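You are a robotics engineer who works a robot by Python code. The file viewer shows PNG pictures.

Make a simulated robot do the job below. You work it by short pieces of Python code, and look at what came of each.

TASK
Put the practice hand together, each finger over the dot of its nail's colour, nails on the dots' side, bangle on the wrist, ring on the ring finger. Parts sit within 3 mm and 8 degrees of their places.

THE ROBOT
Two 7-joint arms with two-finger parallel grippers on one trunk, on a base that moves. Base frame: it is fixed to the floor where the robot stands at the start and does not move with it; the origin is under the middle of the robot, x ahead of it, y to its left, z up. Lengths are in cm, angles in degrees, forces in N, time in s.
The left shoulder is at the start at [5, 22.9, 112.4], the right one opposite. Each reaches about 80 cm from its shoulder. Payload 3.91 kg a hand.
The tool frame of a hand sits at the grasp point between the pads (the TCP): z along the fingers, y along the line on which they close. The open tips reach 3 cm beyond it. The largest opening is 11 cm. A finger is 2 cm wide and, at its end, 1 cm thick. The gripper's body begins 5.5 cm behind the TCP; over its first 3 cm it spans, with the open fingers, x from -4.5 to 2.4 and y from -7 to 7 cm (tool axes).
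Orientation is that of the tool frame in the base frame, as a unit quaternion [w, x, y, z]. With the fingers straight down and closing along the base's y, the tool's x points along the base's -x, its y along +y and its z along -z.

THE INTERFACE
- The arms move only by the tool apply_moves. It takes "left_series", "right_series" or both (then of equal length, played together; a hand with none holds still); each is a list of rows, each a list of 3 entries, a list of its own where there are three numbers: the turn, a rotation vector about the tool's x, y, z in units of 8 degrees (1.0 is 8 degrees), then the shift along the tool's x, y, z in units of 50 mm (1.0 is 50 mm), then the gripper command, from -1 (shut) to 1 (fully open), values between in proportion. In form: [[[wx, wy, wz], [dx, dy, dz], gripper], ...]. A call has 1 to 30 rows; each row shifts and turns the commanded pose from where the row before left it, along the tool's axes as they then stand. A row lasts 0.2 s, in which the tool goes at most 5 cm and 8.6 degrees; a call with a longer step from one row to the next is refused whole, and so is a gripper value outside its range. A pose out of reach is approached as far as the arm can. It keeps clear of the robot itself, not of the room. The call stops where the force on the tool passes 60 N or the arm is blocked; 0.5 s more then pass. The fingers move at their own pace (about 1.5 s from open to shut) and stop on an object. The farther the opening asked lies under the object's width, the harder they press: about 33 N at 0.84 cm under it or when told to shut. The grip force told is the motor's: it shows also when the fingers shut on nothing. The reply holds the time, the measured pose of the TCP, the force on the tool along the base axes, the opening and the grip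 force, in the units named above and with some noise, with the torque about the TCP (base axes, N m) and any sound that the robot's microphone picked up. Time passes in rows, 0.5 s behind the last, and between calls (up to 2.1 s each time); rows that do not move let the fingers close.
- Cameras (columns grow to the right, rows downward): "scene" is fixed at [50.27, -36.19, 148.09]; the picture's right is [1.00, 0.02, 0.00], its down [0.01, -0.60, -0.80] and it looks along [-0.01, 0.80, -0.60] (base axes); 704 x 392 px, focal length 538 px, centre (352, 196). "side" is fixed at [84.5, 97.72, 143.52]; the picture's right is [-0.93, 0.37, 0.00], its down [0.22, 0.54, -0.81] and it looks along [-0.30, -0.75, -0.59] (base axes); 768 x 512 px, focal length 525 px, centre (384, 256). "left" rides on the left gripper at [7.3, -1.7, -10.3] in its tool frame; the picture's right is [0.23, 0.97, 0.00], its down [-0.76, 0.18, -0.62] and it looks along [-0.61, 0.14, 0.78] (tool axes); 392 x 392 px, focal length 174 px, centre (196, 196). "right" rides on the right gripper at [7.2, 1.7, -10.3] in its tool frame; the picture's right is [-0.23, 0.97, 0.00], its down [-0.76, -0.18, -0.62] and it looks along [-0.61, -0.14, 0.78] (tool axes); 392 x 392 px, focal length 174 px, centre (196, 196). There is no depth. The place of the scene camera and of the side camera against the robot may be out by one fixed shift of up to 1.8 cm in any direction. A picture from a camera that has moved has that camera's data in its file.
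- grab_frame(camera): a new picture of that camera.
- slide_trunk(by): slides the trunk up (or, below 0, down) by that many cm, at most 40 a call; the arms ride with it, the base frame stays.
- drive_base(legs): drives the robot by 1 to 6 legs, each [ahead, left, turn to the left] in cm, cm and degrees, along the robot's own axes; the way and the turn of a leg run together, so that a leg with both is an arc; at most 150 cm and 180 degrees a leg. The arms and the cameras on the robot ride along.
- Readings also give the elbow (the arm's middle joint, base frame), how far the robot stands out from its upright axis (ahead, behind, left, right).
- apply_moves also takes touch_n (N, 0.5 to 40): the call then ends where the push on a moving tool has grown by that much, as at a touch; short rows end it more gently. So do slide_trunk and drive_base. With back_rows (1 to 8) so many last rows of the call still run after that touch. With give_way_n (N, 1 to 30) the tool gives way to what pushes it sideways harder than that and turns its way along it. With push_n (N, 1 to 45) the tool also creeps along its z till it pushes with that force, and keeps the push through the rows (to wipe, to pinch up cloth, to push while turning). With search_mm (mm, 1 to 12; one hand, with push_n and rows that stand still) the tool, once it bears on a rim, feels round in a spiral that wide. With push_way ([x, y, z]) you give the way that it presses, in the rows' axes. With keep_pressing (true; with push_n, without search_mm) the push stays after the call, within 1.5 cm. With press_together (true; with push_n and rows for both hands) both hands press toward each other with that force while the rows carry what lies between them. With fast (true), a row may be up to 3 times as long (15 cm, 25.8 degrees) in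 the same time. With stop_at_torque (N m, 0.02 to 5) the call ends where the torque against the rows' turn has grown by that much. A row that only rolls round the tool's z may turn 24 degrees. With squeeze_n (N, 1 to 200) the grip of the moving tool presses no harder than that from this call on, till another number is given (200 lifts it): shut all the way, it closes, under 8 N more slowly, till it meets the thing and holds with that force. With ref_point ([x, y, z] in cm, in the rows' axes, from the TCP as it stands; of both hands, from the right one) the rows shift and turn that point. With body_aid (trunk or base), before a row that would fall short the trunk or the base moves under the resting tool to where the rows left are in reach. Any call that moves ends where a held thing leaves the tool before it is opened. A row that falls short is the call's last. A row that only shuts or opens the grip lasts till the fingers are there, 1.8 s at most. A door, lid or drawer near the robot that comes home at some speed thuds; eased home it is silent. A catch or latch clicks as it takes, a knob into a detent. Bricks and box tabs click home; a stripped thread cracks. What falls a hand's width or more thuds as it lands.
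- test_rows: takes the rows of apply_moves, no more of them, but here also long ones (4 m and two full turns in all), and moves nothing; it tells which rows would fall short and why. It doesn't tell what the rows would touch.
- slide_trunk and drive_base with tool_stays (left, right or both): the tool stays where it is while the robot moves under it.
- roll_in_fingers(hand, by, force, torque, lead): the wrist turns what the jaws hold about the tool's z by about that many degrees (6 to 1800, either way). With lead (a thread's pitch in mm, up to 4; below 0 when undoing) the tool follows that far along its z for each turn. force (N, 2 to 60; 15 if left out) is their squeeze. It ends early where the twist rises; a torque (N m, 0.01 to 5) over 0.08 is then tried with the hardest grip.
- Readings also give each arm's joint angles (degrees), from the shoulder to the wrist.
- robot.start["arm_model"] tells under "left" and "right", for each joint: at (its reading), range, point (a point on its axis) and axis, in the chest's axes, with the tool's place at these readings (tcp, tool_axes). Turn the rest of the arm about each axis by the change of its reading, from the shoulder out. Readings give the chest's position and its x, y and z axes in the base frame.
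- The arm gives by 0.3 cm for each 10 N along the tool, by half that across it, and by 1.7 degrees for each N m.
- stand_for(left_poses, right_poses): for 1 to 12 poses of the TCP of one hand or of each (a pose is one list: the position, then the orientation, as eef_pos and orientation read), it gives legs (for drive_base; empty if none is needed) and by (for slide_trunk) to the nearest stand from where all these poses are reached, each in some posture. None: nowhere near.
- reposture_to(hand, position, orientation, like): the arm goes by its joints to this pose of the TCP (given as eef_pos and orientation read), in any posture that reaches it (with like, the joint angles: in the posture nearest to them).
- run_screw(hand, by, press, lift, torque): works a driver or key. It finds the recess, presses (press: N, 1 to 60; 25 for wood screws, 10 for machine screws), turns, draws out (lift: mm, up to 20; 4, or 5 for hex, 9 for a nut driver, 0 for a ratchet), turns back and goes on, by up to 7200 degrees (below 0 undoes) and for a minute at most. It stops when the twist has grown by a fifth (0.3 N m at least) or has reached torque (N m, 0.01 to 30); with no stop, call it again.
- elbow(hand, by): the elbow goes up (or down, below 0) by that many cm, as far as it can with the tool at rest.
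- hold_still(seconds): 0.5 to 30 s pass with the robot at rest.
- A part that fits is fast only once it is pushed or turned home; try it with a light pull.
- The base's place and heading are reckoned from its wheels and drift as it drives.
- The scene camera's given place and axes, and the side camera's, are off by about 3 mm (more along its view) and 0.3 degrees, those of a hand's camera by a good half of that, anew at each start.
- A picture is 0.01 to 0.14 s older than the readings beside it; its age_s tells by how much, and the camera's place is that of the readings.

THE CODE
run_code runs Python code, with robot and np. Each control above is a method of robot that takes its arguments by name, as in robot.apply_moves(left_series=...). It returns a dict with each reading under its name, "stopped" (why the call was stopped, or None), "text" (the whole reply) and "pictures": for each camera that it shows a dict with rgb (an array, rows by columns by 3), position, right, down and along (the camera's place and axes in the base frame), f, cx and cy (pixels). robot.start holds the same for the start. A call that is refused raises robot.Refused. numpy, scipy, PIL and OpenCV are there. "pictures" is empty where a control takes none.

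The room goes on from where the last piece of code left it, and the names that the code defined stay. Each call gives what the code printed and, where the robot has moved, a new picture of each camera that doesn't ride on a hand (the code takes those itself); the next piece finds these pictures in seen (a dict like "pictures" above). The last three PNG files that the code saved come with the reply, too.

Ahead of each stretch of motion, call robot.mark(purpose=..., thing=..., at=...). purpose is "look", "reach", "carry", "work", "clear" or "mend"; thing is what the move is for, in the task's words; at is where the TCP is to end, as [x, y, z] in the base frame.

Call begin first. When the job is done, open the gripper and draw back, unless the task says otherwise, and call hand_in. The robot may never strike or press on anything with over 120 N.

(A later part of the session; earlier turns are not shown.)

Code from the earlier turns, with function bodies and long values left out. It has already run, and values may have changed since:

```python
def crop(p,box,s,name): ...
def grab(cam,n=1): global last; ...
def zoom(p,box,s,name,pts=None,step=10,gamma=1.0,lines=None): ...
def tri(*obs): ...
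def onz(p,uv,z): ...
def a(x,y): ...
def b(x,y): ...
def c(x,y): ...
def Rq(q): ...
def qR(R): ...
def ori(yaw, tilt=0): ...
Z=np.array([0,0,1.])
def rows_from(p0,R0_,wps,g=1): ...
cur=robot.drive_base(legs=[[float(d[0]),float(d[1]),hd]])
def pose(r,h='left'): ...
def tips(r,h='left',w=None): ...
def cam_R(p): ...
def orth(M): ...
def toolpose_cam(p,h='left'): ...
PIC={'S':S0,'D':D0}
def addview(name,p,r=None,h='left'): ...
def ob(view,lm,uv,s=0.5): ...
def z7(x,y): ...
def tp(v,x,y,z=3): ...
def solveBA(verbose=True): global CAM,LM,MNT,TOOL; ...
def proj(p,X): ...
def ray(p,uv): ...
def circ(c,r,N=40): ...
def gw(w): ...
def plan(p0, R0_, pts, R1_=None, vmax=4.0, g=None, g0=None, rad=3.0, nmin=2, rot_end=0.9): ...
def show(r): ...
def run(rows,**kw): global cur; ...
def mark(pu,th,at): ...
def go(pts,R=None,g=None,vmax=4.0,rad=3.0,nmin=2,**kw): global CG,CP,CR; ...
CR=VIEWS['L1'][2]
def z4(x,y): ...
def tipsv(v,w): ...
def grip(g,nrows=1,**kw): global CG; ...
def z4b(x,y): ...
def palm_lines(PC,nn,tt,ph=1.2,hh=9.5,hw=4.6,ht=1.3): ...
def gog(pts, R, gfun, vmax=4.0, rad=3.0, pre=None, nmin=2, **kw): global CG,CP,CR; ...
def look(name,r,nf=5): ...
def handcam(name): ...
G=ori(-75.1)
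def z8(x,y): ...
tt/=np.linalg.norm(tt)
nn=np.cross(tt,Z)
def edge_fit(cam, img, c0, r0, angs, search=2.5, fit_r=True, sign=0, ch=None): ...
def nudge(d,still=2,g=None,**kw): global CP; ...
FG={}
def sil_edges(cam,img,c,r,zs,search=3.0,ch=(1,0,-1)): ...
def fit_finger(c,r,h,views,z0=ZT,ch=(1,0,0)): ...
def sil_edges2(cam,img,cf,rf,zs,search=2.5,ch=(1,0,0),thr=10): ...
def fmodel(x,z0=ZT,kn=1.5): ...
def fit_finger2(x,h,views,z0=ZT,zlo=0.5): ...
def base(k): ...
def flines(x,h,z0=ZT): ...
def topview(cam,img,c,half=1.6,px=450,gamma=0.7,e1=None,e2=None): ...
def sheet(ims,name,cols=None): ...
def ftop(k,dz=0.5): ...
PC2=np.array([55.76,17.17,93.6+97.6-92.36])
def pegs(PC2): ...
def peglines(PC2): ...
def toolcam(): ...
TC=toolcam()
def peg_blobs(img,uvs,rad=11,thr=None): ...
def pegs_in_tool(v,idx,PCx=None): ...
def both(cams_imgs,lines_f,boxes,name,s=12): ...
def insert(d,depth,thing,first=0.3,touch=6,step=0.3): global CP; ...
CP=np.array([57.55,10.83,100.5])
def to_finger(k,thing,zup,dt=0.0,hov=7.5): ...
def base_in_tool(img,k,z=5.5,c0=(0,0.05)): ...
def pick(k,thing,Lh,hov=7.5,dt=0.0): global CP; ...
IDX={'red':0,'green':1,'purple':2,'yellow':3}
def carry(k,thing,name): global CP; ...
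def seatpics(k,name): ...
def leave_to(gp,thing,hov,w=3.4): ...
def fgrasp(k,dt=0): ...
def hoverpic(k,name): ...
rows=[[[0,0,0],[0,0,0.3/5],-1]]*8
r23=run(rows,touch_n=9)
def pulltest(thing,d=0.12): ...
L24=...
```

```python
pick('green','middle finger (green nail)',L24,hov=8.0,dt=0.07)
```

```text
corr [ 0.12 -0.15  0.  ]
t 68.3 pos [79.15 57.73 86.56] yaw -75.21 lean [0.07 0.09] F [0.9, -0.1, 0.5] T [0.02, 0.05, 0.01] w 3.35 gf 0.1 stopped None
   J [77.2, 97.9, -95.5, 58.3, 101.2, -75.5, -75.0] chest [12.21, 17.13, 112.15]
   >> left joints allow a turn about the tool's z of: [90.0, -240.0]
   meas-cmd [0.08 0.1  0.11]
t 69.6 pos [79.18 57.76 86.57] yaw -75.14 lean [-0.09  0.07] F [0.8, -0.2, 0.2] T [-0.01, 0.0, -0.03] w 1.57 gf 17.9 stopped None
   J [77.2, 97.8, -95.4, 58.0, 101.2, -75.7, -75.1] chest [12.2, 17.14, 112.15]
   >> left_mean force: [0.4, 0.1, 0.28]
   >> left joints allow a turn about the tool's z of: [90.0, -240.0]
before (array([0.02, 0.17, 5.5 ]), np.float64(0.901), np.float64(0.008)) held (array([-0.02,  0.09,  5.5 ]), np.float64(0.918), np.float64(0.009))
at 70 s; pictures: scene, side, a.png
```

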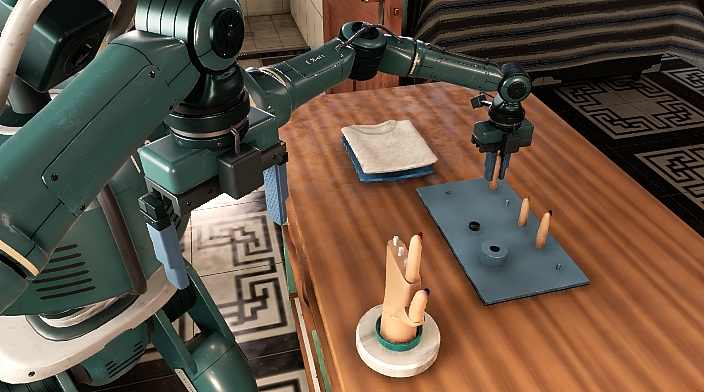

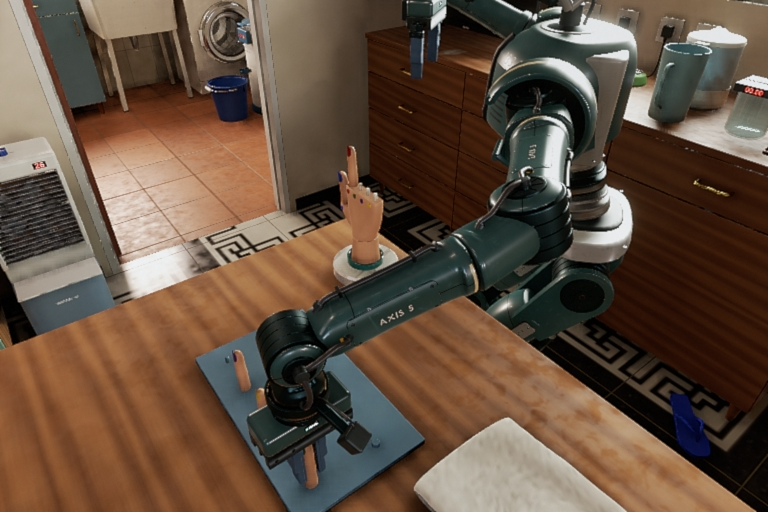

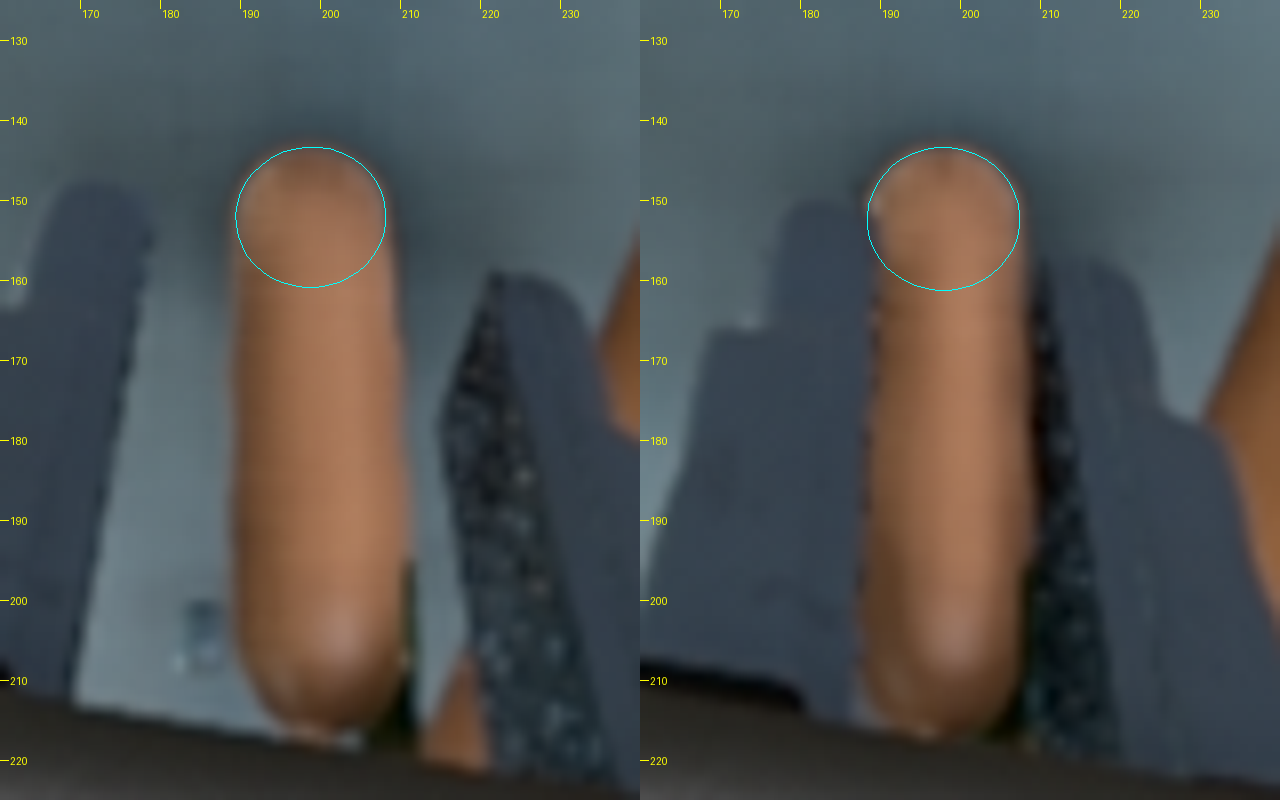

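```python
def carry(k,thing,name):
    global CP
    bt=FG[k]['held'][0];Pg=pegs(PC2)[IDX[k]]
    hv=Pg-G.apply(bt)+Z*1.0+tt*0.1+nn*0.045*(IDX[k]-1)
    pts=[CP+Z*13,hv+nn*4+tt*6+Z*1.8,hv]
    tr=robot.test_rows(left_series=plan(CP,CR,pts,G,3.8,-1,rad=[6,6]))['text'];print(tr);assert 'every row' in tr
    mark('carry',thing,hv-Z*2.2)
    r=go(pts,G,-1,rad=[6,6],vmax=3.8);print(r['left_elbow'])
    L=look(name,r);S=grab('scene',5);D=grab('side',5)
    X=pegs_in_tool(name,list(range(IDX[k]+1,4))) if IDX[k]<3 else None
    print('held',bt)
    zoom(L,(160,70,250,220),7,'a.png',gamma=0.8,lines=[proj(TC,circ(bt,FG[k]['held'][1]))]+[proj(handcam(name),l) for l in peglines(PC2)[2*IDX[k]:8]])
    u=proj(CAM['S'],Pg).astype(int);v=proj(CAM['D'],Pg).astype(int)
    sheet([zoom(S,(u[0]-25,u[1]-35,u[0]+25,u[1]+20),13,'b.png',lines=[proj(CAM['S'],[Pg,Pg+Z*4])]),zoom(D,(v[0]-25,v[1]-35,v[0]+25,v[1]+20),13,'b.png',lines=[proj(CAM['D'],[Pg,Pg+Z*4])])],'b.png')
    return X
X=carry('green','middle finger (green nail)','L26')
```

```text
every row is in reach
t 73.5 pos [ 55.93  16.21 105.16] yaw -75.05 lean [-0.11  0.23] F [-1.0, 0.2, 0.8] T [0.01, -0.03, -0.02] w 1.57 gf 17.8 stopped None
   J [94.2, 69.7, -69.0, 125.9, 106.5, -109.1, 25.4] chest [12.2, 17.13, 112.21]
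   >> left joints allow a turn about the tool's z of: [200.0, -150.0]
   meas-cmd [-0.01  0.06 -0.18]
[59.07, 44.29, 113.95]
   cam says [ 55.85  16.05 105.16]
L26 blobs [[204.1, 124.8, 67.6], [211.5, 97.5, 86.2]]
  minus model (n,t) [[0.01, 0.07], [0.04, 0.12]] tool [[2.24, 0.15, 6.88], [4.59, 0.2, 6.89]]
held [-0.02  0.09  5.5 ]
at 74 s; pictures: scene, side, a.png, b.png
```

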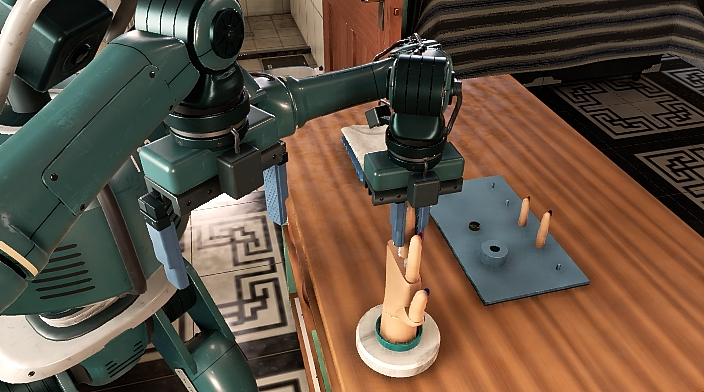

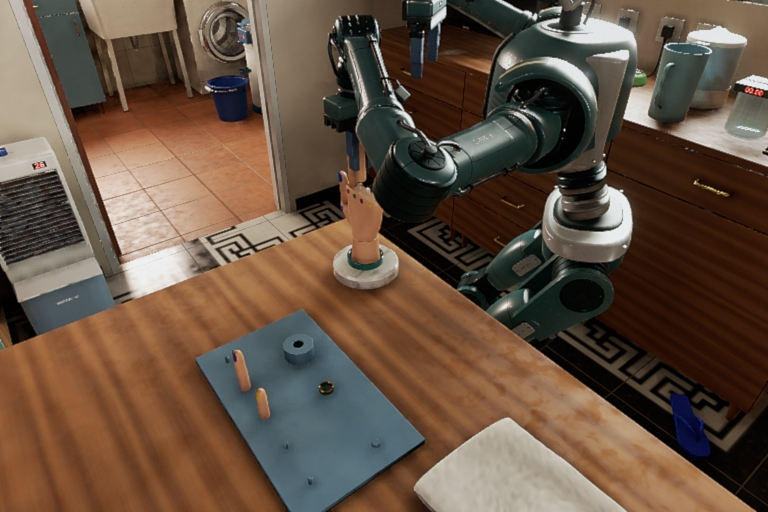

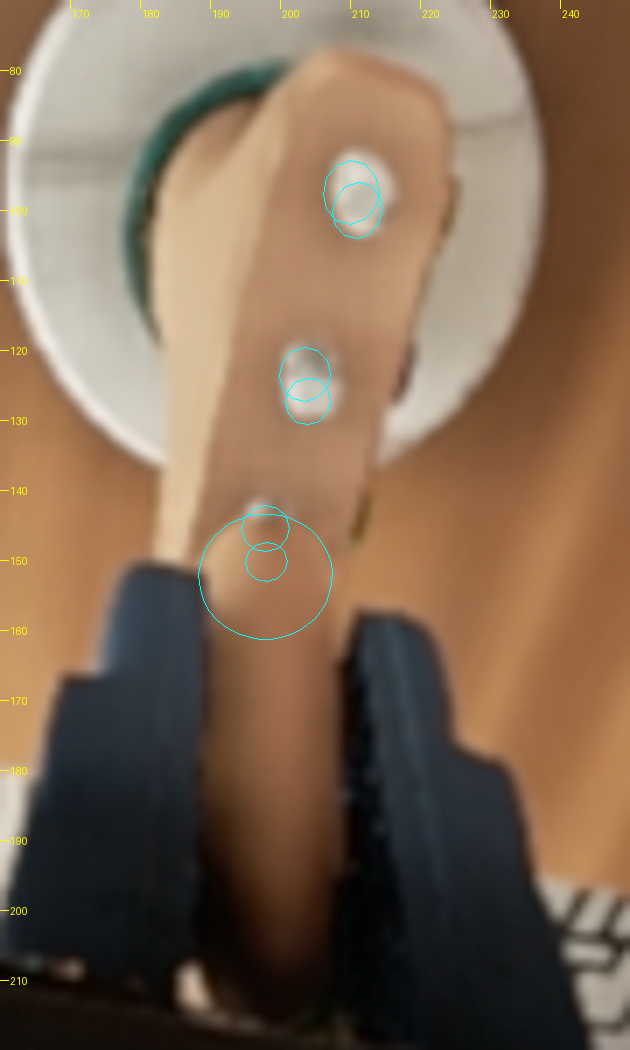

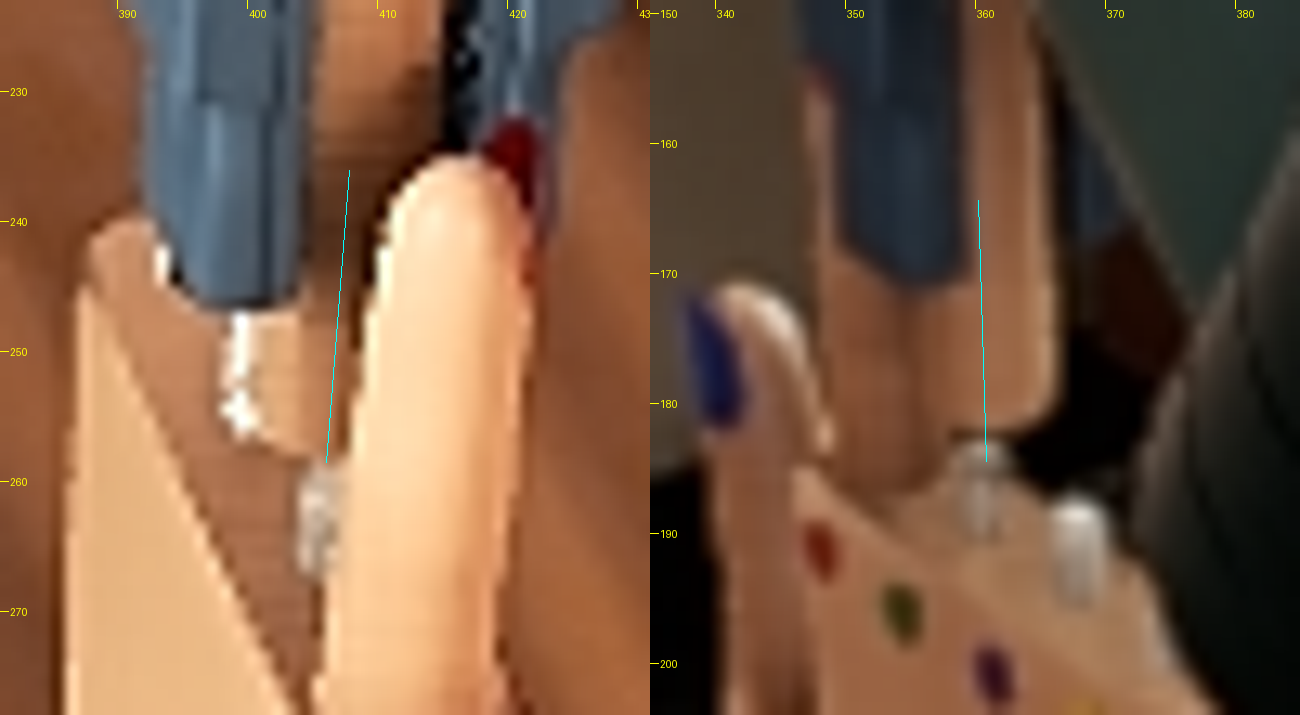

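```python
CP[2]=105.2
r27=insert(nn*0.05-tt*0.09,2.6,'middle finger (green nail)',touch=8)
seatpics('green','L27')
```

```text
t 76.1 pos [ 56.09  16.02 103.03] yaw -75.21 lean [ 0.11 -0.23] F [1.1, -2.7, 0.3] T [0.02, 0.0, 0.04] w 1.56 gf 17.0 stopped stopped in row 9 (left hand): the force on the tool changed by as much as was asked; the commanded pose now lies on the row's line, as far along as the tool got
   J [91.3, 71.1, -70.0, 127.5, 103.5, -106.2, 24.5] chest [12.21, 17.11, 112.21]
   >> left joints allow a turn about the tool's z of: [190.0, -150.0]
   >> heard: snap
   >> stopped in row 9 (left hand): the force on the tool changed by as much as was asked; the commanded pose now lies on the row's line, as far along as the tool got
   cam says [ 56.08  15.97 103.16]
at 76 s; pictures: scene, side, c.png
```

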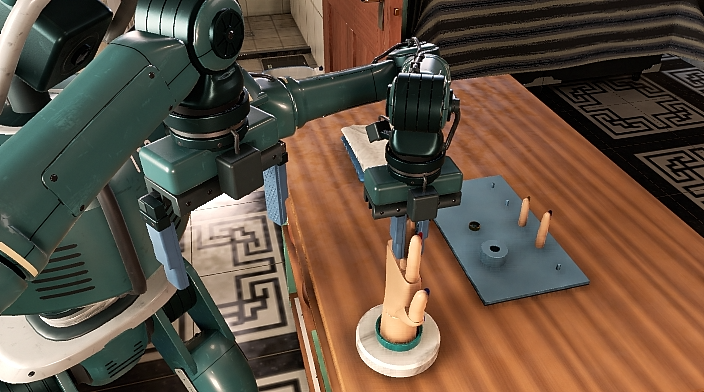

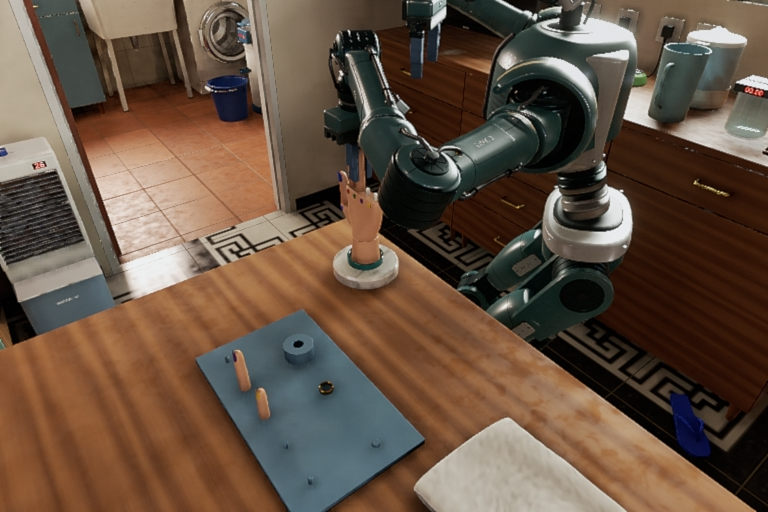

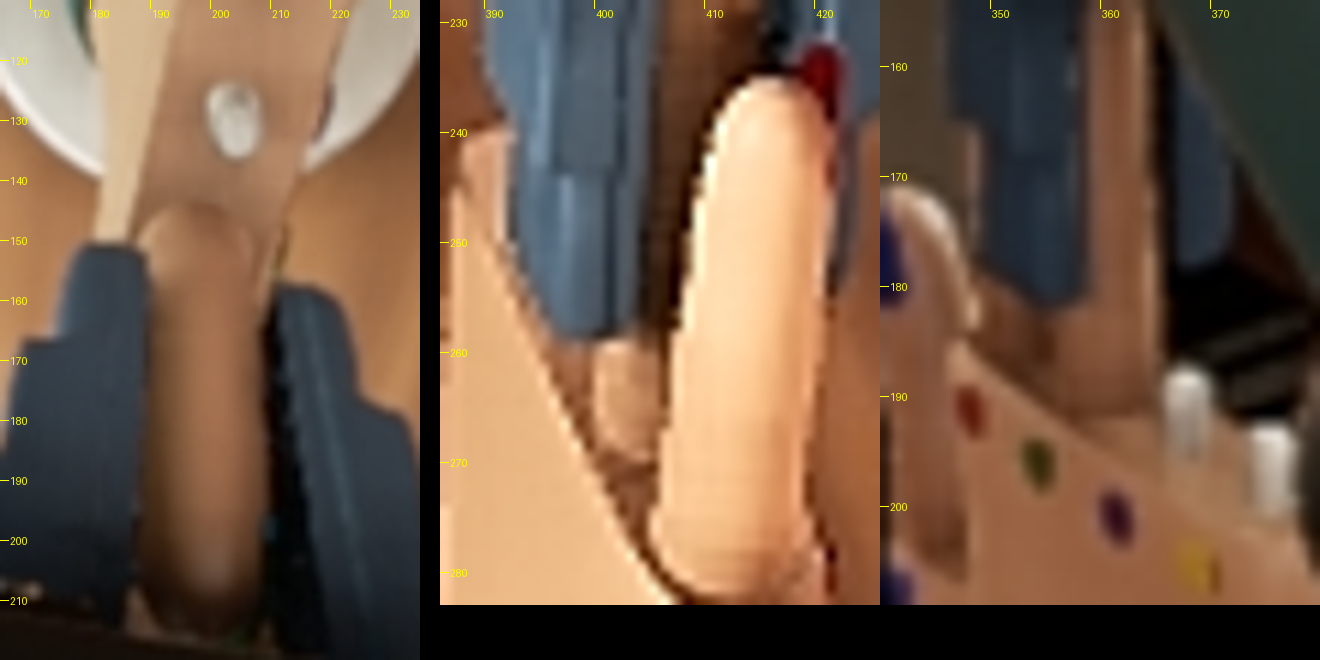

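```python
def pulltest(thing):
    mark('work',thing,CP);z0=pose(cur)[0][2];F=np.array(cur['left_force']);d=float(np.clip(0.105+F[2]*0.02,0.08,0.14))
    r=nudge([F[0]/90,F[1]/90,d],still=3);f=r['left_mean force'][2];dz=pose(r)[0][2]-z0;print('   pull: dz',dz,'Fz',F[2],'->',f)
    return f<-1.0 and 'pop' not in r['text'] and dz<0.08
if pulltest('middle finger (green nail)'):
    r28=leave_to(fgrasp('purple'),('middle finger (green nail)','ring finger (purple nail)'),7.5)
    L28=hoverpic('purple','L28')
    topview(handcam('L28'),L28['rgb'],ftop('yellow'),px=500).save('a.png')
```

```text
t 76.9 pos [ 56.1   16.01 103.03] yaw -75.21 lean [ 0.09 -0.07] F [-0.1, -0.1, -3.7] T [-0.05, 0.01, 0.0] w 1.56 gf 17.1 stopped None
   J [91.3, 71.0, -70.0, 127.4, 103.6, -106.3, 24.5] chest [12.22, 17.13, 112.21]
   >> left_mean force: [0.61, -0.92, -2.78]
   >> left joints allow a turn about the tool's z of: [190.0, -150.0]
   pull: dz 0.0 Fz 0.3 -> -2.78
t 77.7 pos [ 56.05  16.15 103.28] yaw -75.21 lean [ 0.11 -0.23] F [-0.5, 0.2, -0.8] T [-0.03, -0.01, -0.01] w 3.4 gf 0.1 stopped None
   J [91.4, 70.9, -69.9, 127.3, 103.7, -106.4, 24.5] chest [12.2, 17.14, 112.21]
   >> left_mean force: [0.15, -0.32, -0.85]
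   >> left joints allow a turn about the tool's z of: [190.0, -150.0]
t 80.8 pos [83.84 38.88 93.62] yaw -75.21 lean [ 0.02 -0.16] F [0.3, 1.4, -0.1] T [0.02, 0.02, 0.03] w 3.4 gf 0.1 stopped None
   J [80.5, 82.1, -77.6, 65.8, 87.8, -92.2, -50.4] chest [12.2, 17.14, 112.23]
   >> left joints allow a turn about the tool's z of: [120.0, -220.0]
   meas-cmd [-0.02  0.07 -0.33] elbow [55.89, 49.88, 111.5]
   cam says [83.77 38.77 93.78]
at 81 s; pictures: scene, side, b.png, a.png
```

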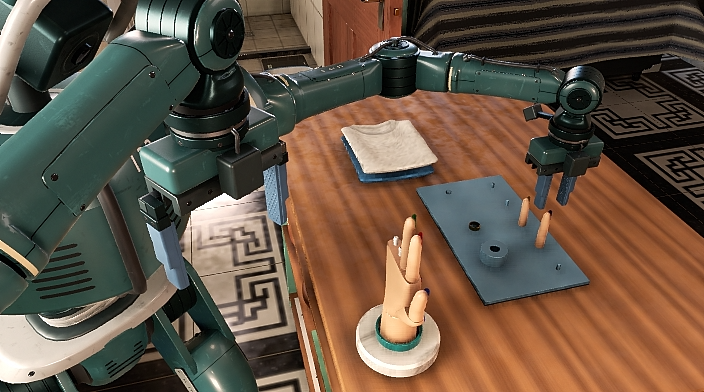

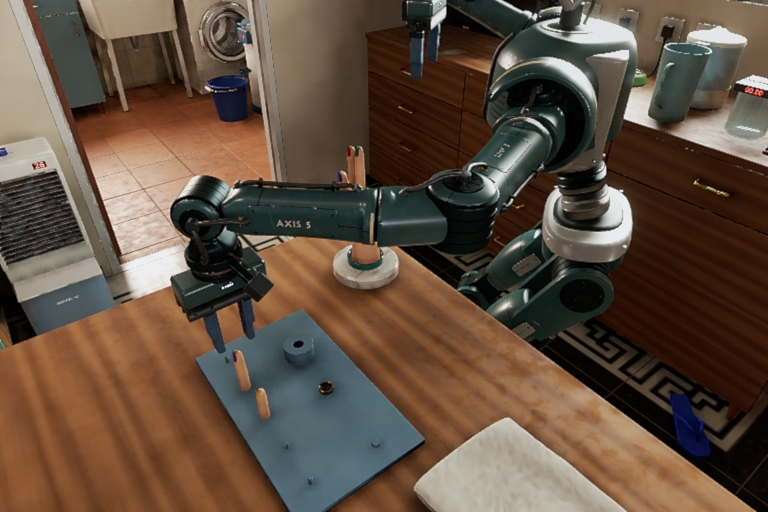

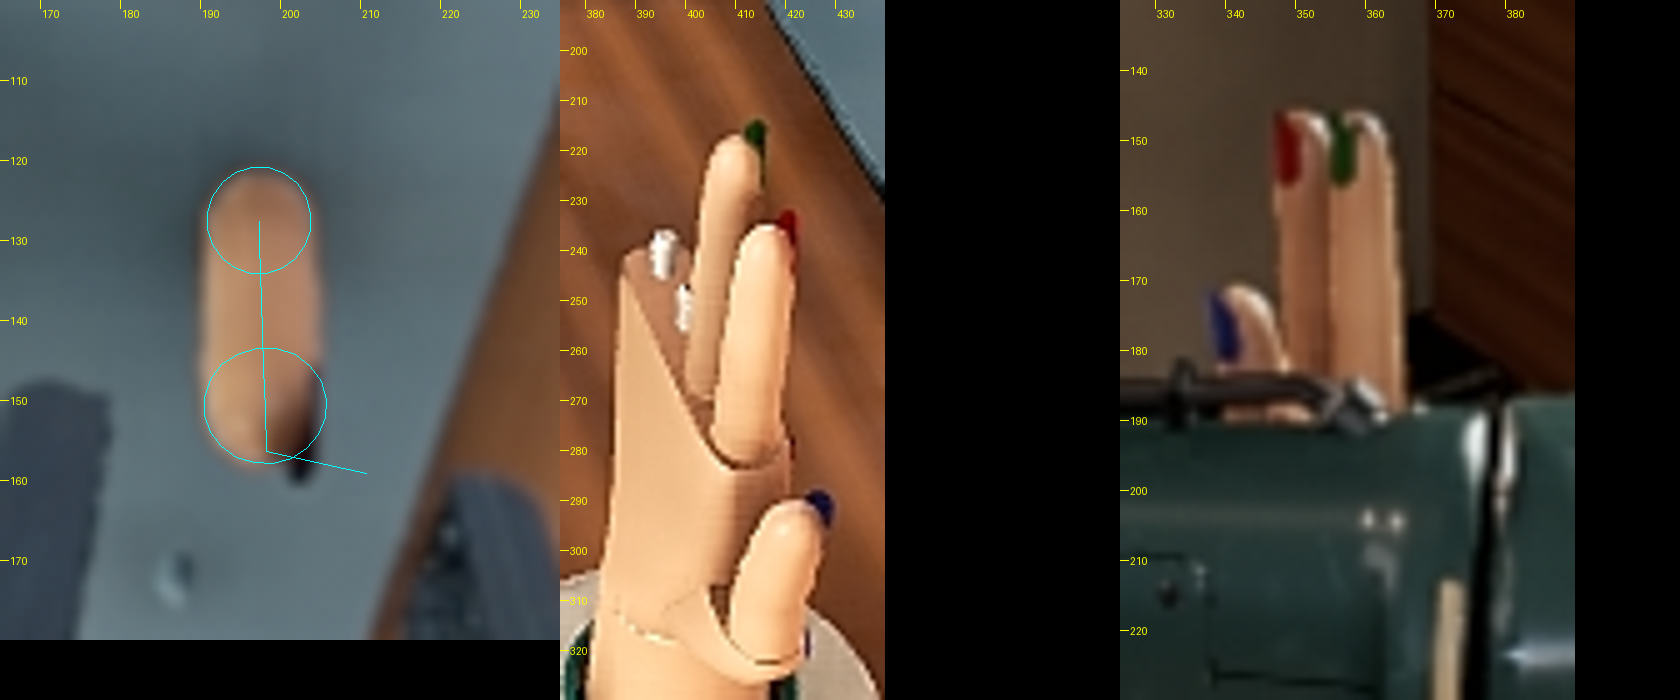

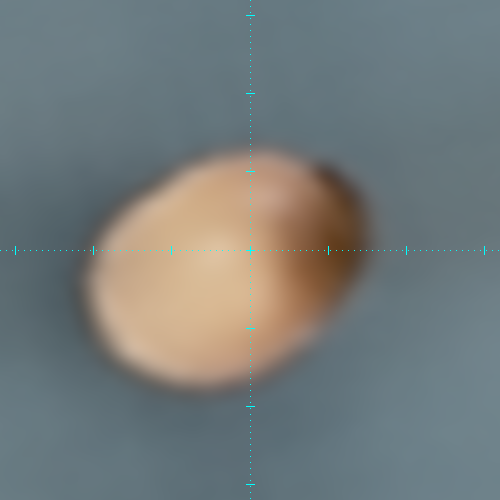

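```python
CP[2]=93.75
pick('purple','ring finger (purple nail)',L28,hov=7.3,dt=0.07)
```

```text
corr [0.04 0.02 0.  ]
t 82.0 pos [83.87 39.09 86.65] yaw -75.21 lean [ 0.02 -0.16] F [0.3, -1.4, -0.6] T [0.0, 0.03, 0.0] w 3.4 gf 0.0 stopped None
   J [71.3, 80.9, -80.5, 64.2, 91.4, -80.6, -51.0] chest [12.2, 17.14, 112.24]
   >> left joints allow a turn about the tool's z of: [120.0, -220.0]
   meas-cmd [-0.03  0.26  0.2 ]
t 83.1 pos [83.87 39.09 86.64] yaw -75.21 lean [ 0.02 -0.16] F [-0.2, -0.1, 0.8] T [0.04, 0.0, 0.0] w 1.5 gf 16.9 stopped None
   J [71.3, 81.0, -80.5, 64.3, 91.4, -80.6, -51.0] chest [12.2, 17.14, 112.23]
   >> left_mean force: [-0.07, 0.11, 0.18]
   >> left joints allow a turn about the tool's z of: [120.0, -220.0]
before (array([-0.12,  0.04,  5.5 ]), np.float64(0.848), np.float64(0.003)) held (array([-0.1 ,  0.03,  5.5 ]), np.float64(0.83), np.float64(0.009))
at 83 s; pictures: scene, side, a.png
```

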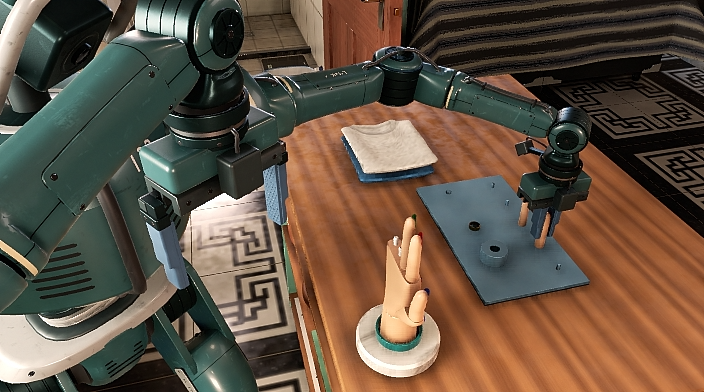

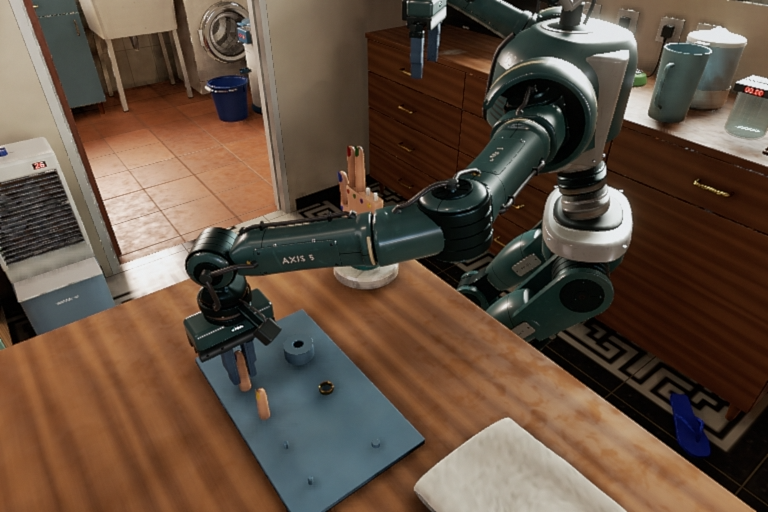

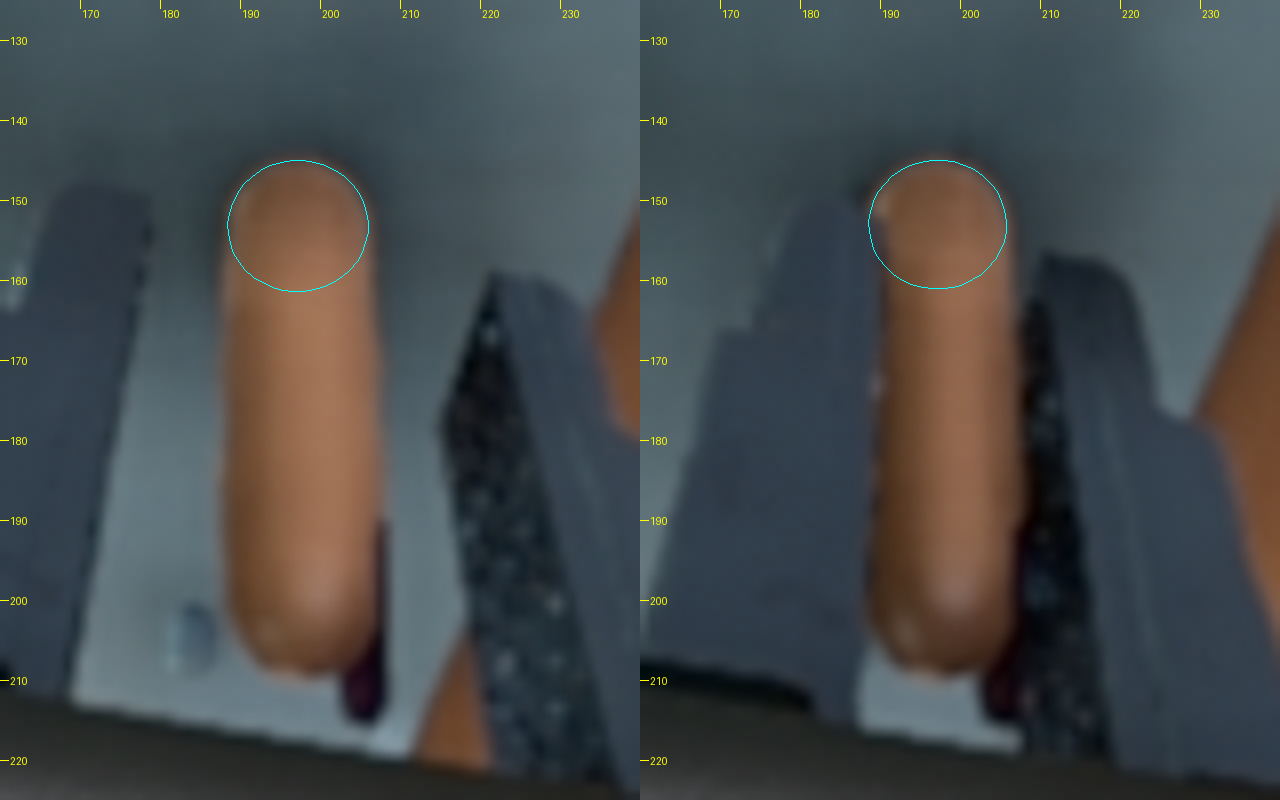

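```python
X=carry('purple','ring finger (purple nail)','L30')
```

```text
every row is in reach
t 86.5 pos [ 55.27  18.59 105.68] yaw -75.21 lean [0. 0.] F [-1.3, 0.2, -0.4] T [0.02, -0.01, 0.03] w 1.49 gf 16.9 stopped None
   J [93.9, 74.4, -66.6, 128.8, 108.8, -110.2, 24.2] chest [12.2, 17.13, 112.22]
   >> left joints allow a turn about the tool's z of: [190.0, -150.0]
   meas-cmd [-0.16  0.11  0.34]
[58.01, 46.51, 113.77]
   cam says [ 55.29  18.44 105.68]
L30 blobs [[203.0, 124.9, 65.3]]
  minus model (n,t) [[-0.01, 0.04]] tool [[2.06, 0.11, 7.39]]
held [-0.1   0.03  5.5 ]
at 87 s; pictures: scene, side, a.png, b.png
```

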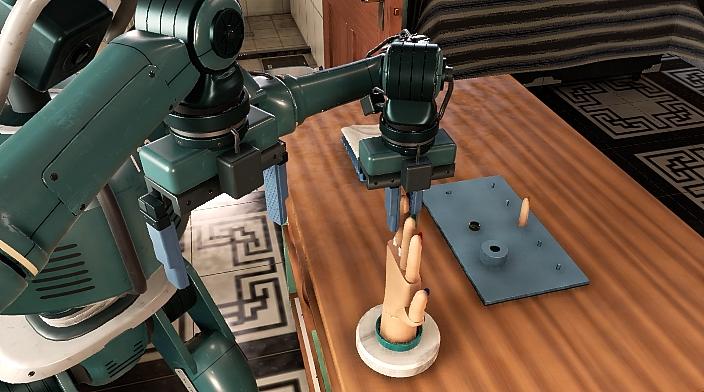

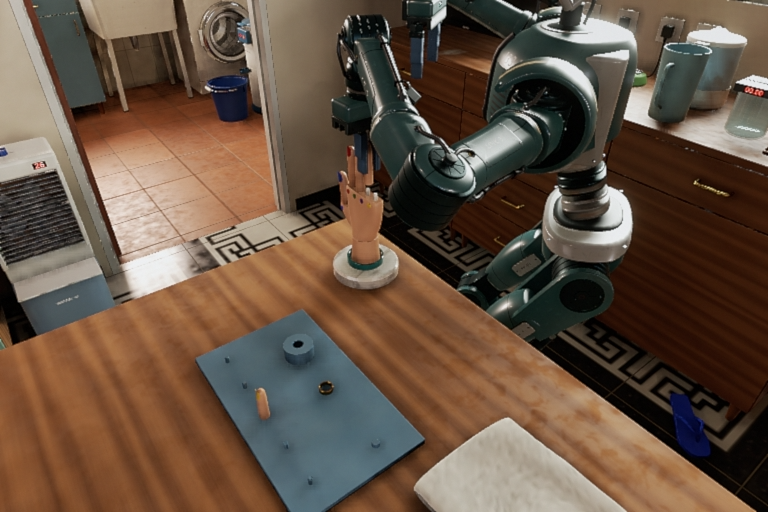

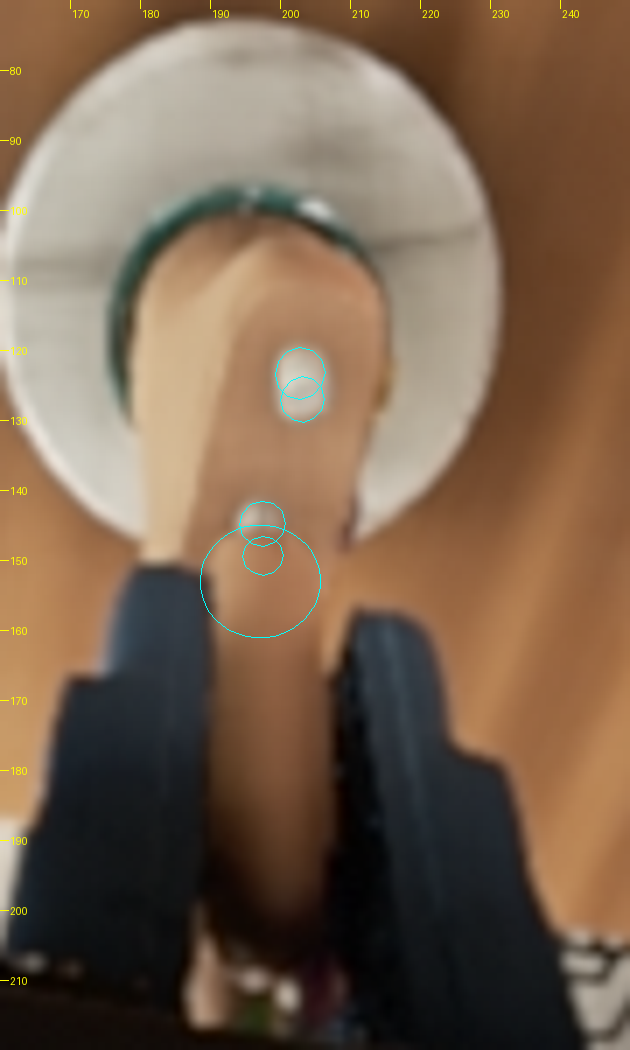

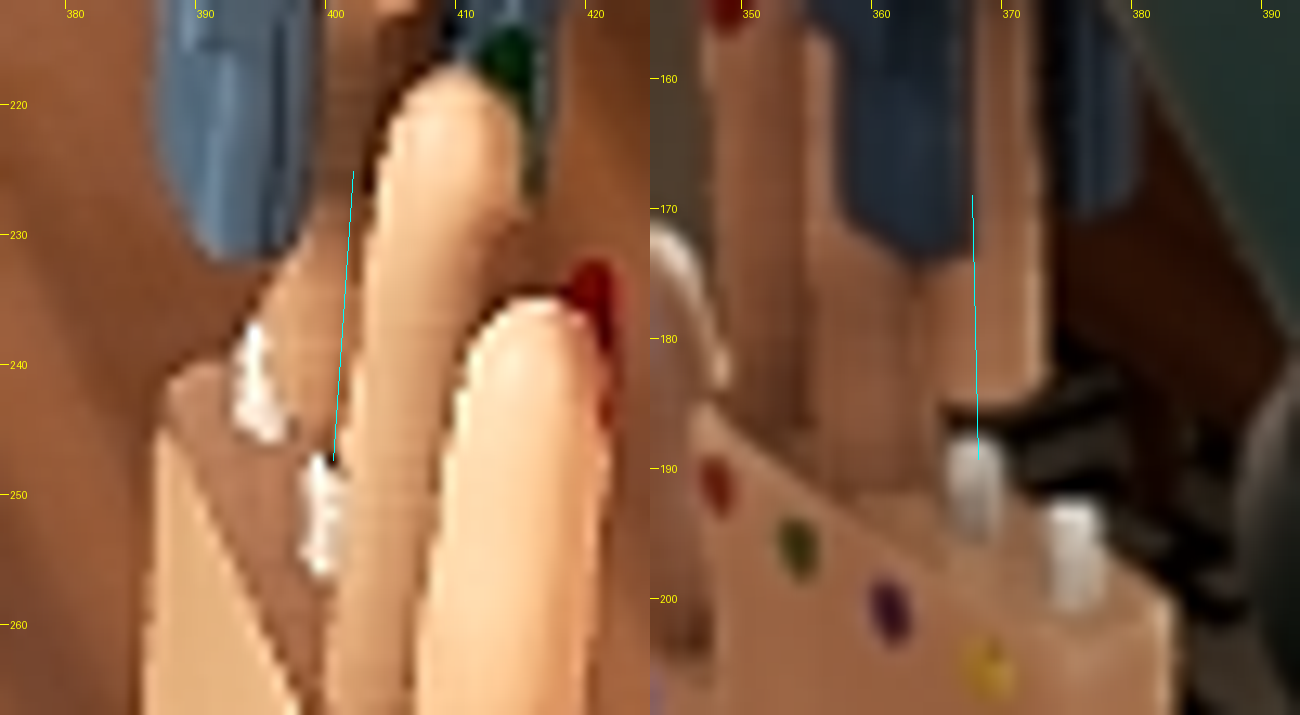

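```python
CP=np.array([55.33,18.5,105.68])
r31=insert(nn*0.05-tt*0.19,2.95,'ring finger (purple nail)',touch=8)
seatpics('purple','L31')
```

```text
t 89.1 pos [ 55.54  18.56 103.27] yaw -75.30 lean [-0.07 -0.09] F [-2.4, 0.3, 0.7] T [0.01, 0.05, 0.04] w 1.49 gf 17.5 stopped stopped in row 10 (left hand): the force on the tool changed by as much as was asked; the commanded pose now lies on the row's line, as far along as the tool got
   J [90.5, 75.9, -67.9, 130.5, 105.3, -106.8, 22.9] chest [12.17, 17.14, 112.21]
   >> left joints allow a turn about the tool's z of: [190.0, -150.0]
   >> heard: snap
   >> stopped in row 10 (left hand): the force on the tool changed by as much as was asked; the commanded pose now lies on the row's line, as far along as the tool got
   cam says [ 55.44  18.33 103.33]
at 89 s; pictures: scene, side, c.png
```

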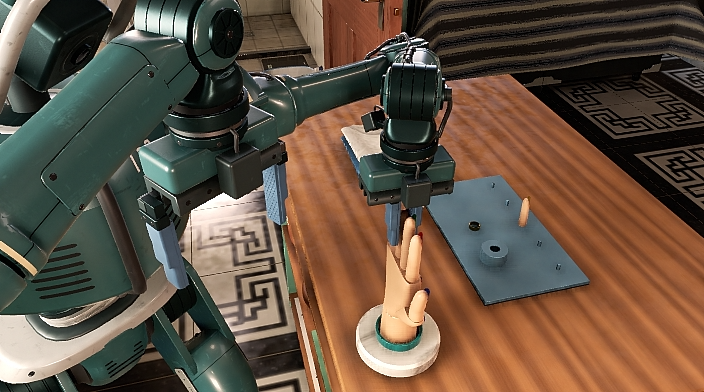

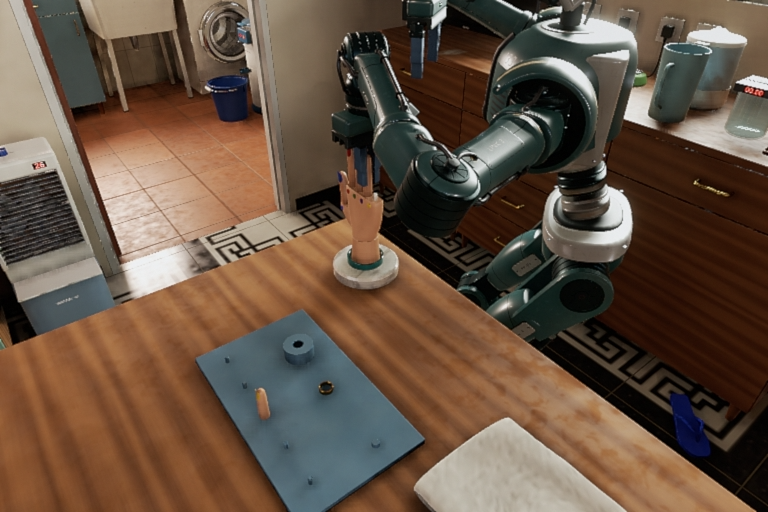

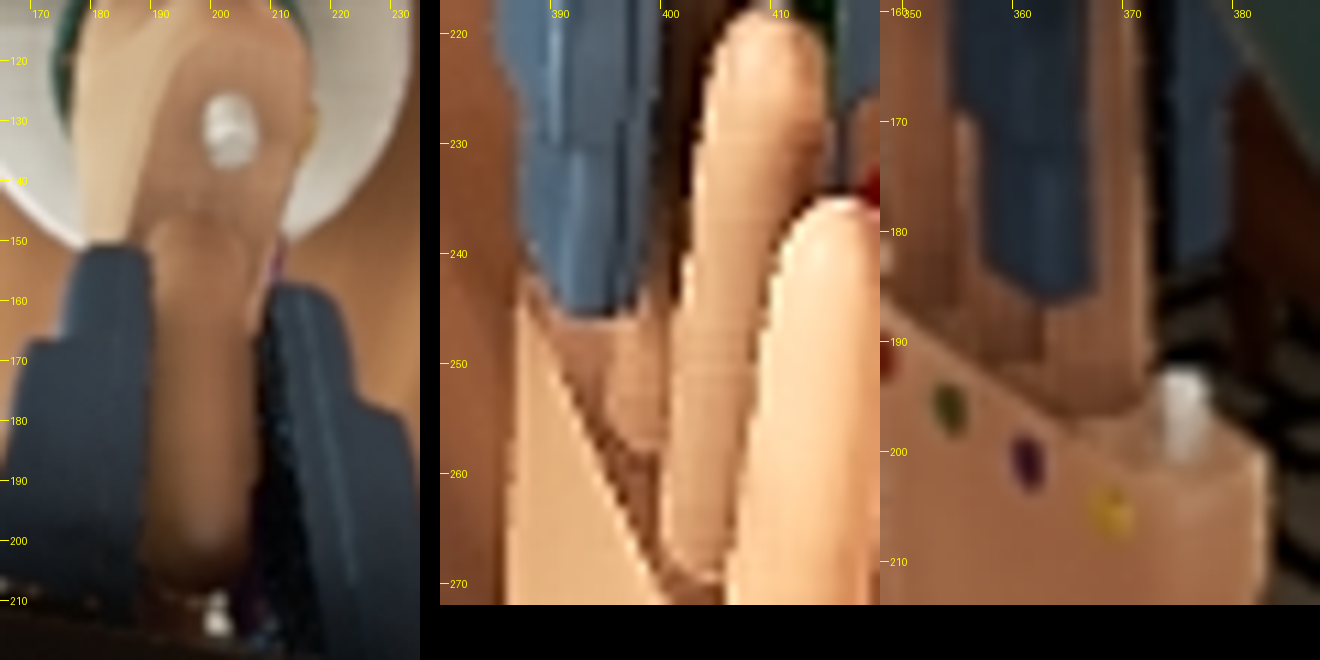

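```python
if pulltest('ring finger (purple nail)'):
    r32=leave_to(fgrasp('yellow',0.15),('ring finger (purple nail)','little finger (yellow nail)'),6.0)
    L32=hoverpic('yellow','L32')
```

```text
t 90.0 pos [ 55.47  18.36 103.39] yaw -75.21 lean [-0.11  0.23] F [-1.0, 1.8, -2.5] T [0.09, -0.03, -0.01] w 1.49 gf 17.4 stopped None
   J [90.5, 75.5, -67.9, 130.4, 105.3, -107.1, 23.3] chest [12.21, 17.16, 112.22]
   >> left_mean force: [-0.62, 1.94, -2.38]
   >> left joints allow a turn about the tool's z of: [190.0, -150.0]
   pull: dz 0.12000000000000455 Fz 0.7 -> -2.38
at 90 s; pictures: scene, side
```

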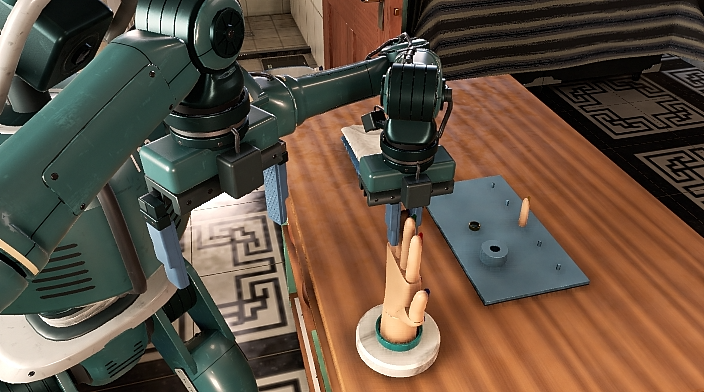

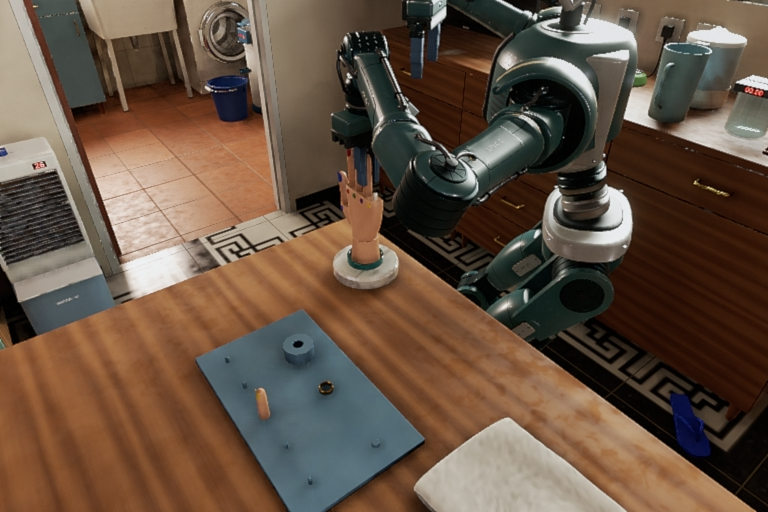

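```python
Lx=grab('left',5)
b0=peg_blobs(PIC['L31']['rgb'],[(203.2,131.7)]);b1=peg_blobs(Lx['rgb'],[(203.2,131.7)]);print(b0,b1)
if np.abs(b0-b1)[0,:2].max()<0.4:
    r32=leave_to(fgrasp('yellow',0.15),('ring finger (purple nail)','little finger (yellow nail)'),6.0)
    L32=hoverpic('yellow','L32')
```

```text
[[203.3  131.92  84.62]] [[203.45 131.97  87.5 ]]
t 90.8 pos [ 55.48  18.34 103.43] yaw -75.21 lean [-0.11  0.23] F [-0.3, -0.2, 0.2] T [0.04, 0.05, -0.02] w 3.38 gf 0.1 stopped None
   J [90.6, 75.3, -67.9, 130.2, 105.4, -107.2, 23.4] chest [12.2, 17.13, 112.22]
   >> left_mean force: [-0.08, 0.96, -1.07]
   >> left joints allow a turn about the tool's z of: [190.0, -150.0]
t 94.0 pos [82.33 45.34 92.38] yaw -75.37 lean [-0.18  0.14] F [1.0, -0.7, 0.8] T [0.04, -0.01, -0.02] w 3.38 gf 0.0 stopped None
   J [72.4, 89.6, -73.8, 66.5, 90.4, -88.8, -57.1] chest [12.2, 17.14, 112.22]
   >> left joints allow a turn about the tool's z of: [110.0, -230.0]
   meas-cmd [ 0.1   0.08 -0.07] elbow [53.19, 52.71, 111.8]
   cam says [82.21 45.24 92.49]
at 94 s; pictures: scene, side, b.png
```

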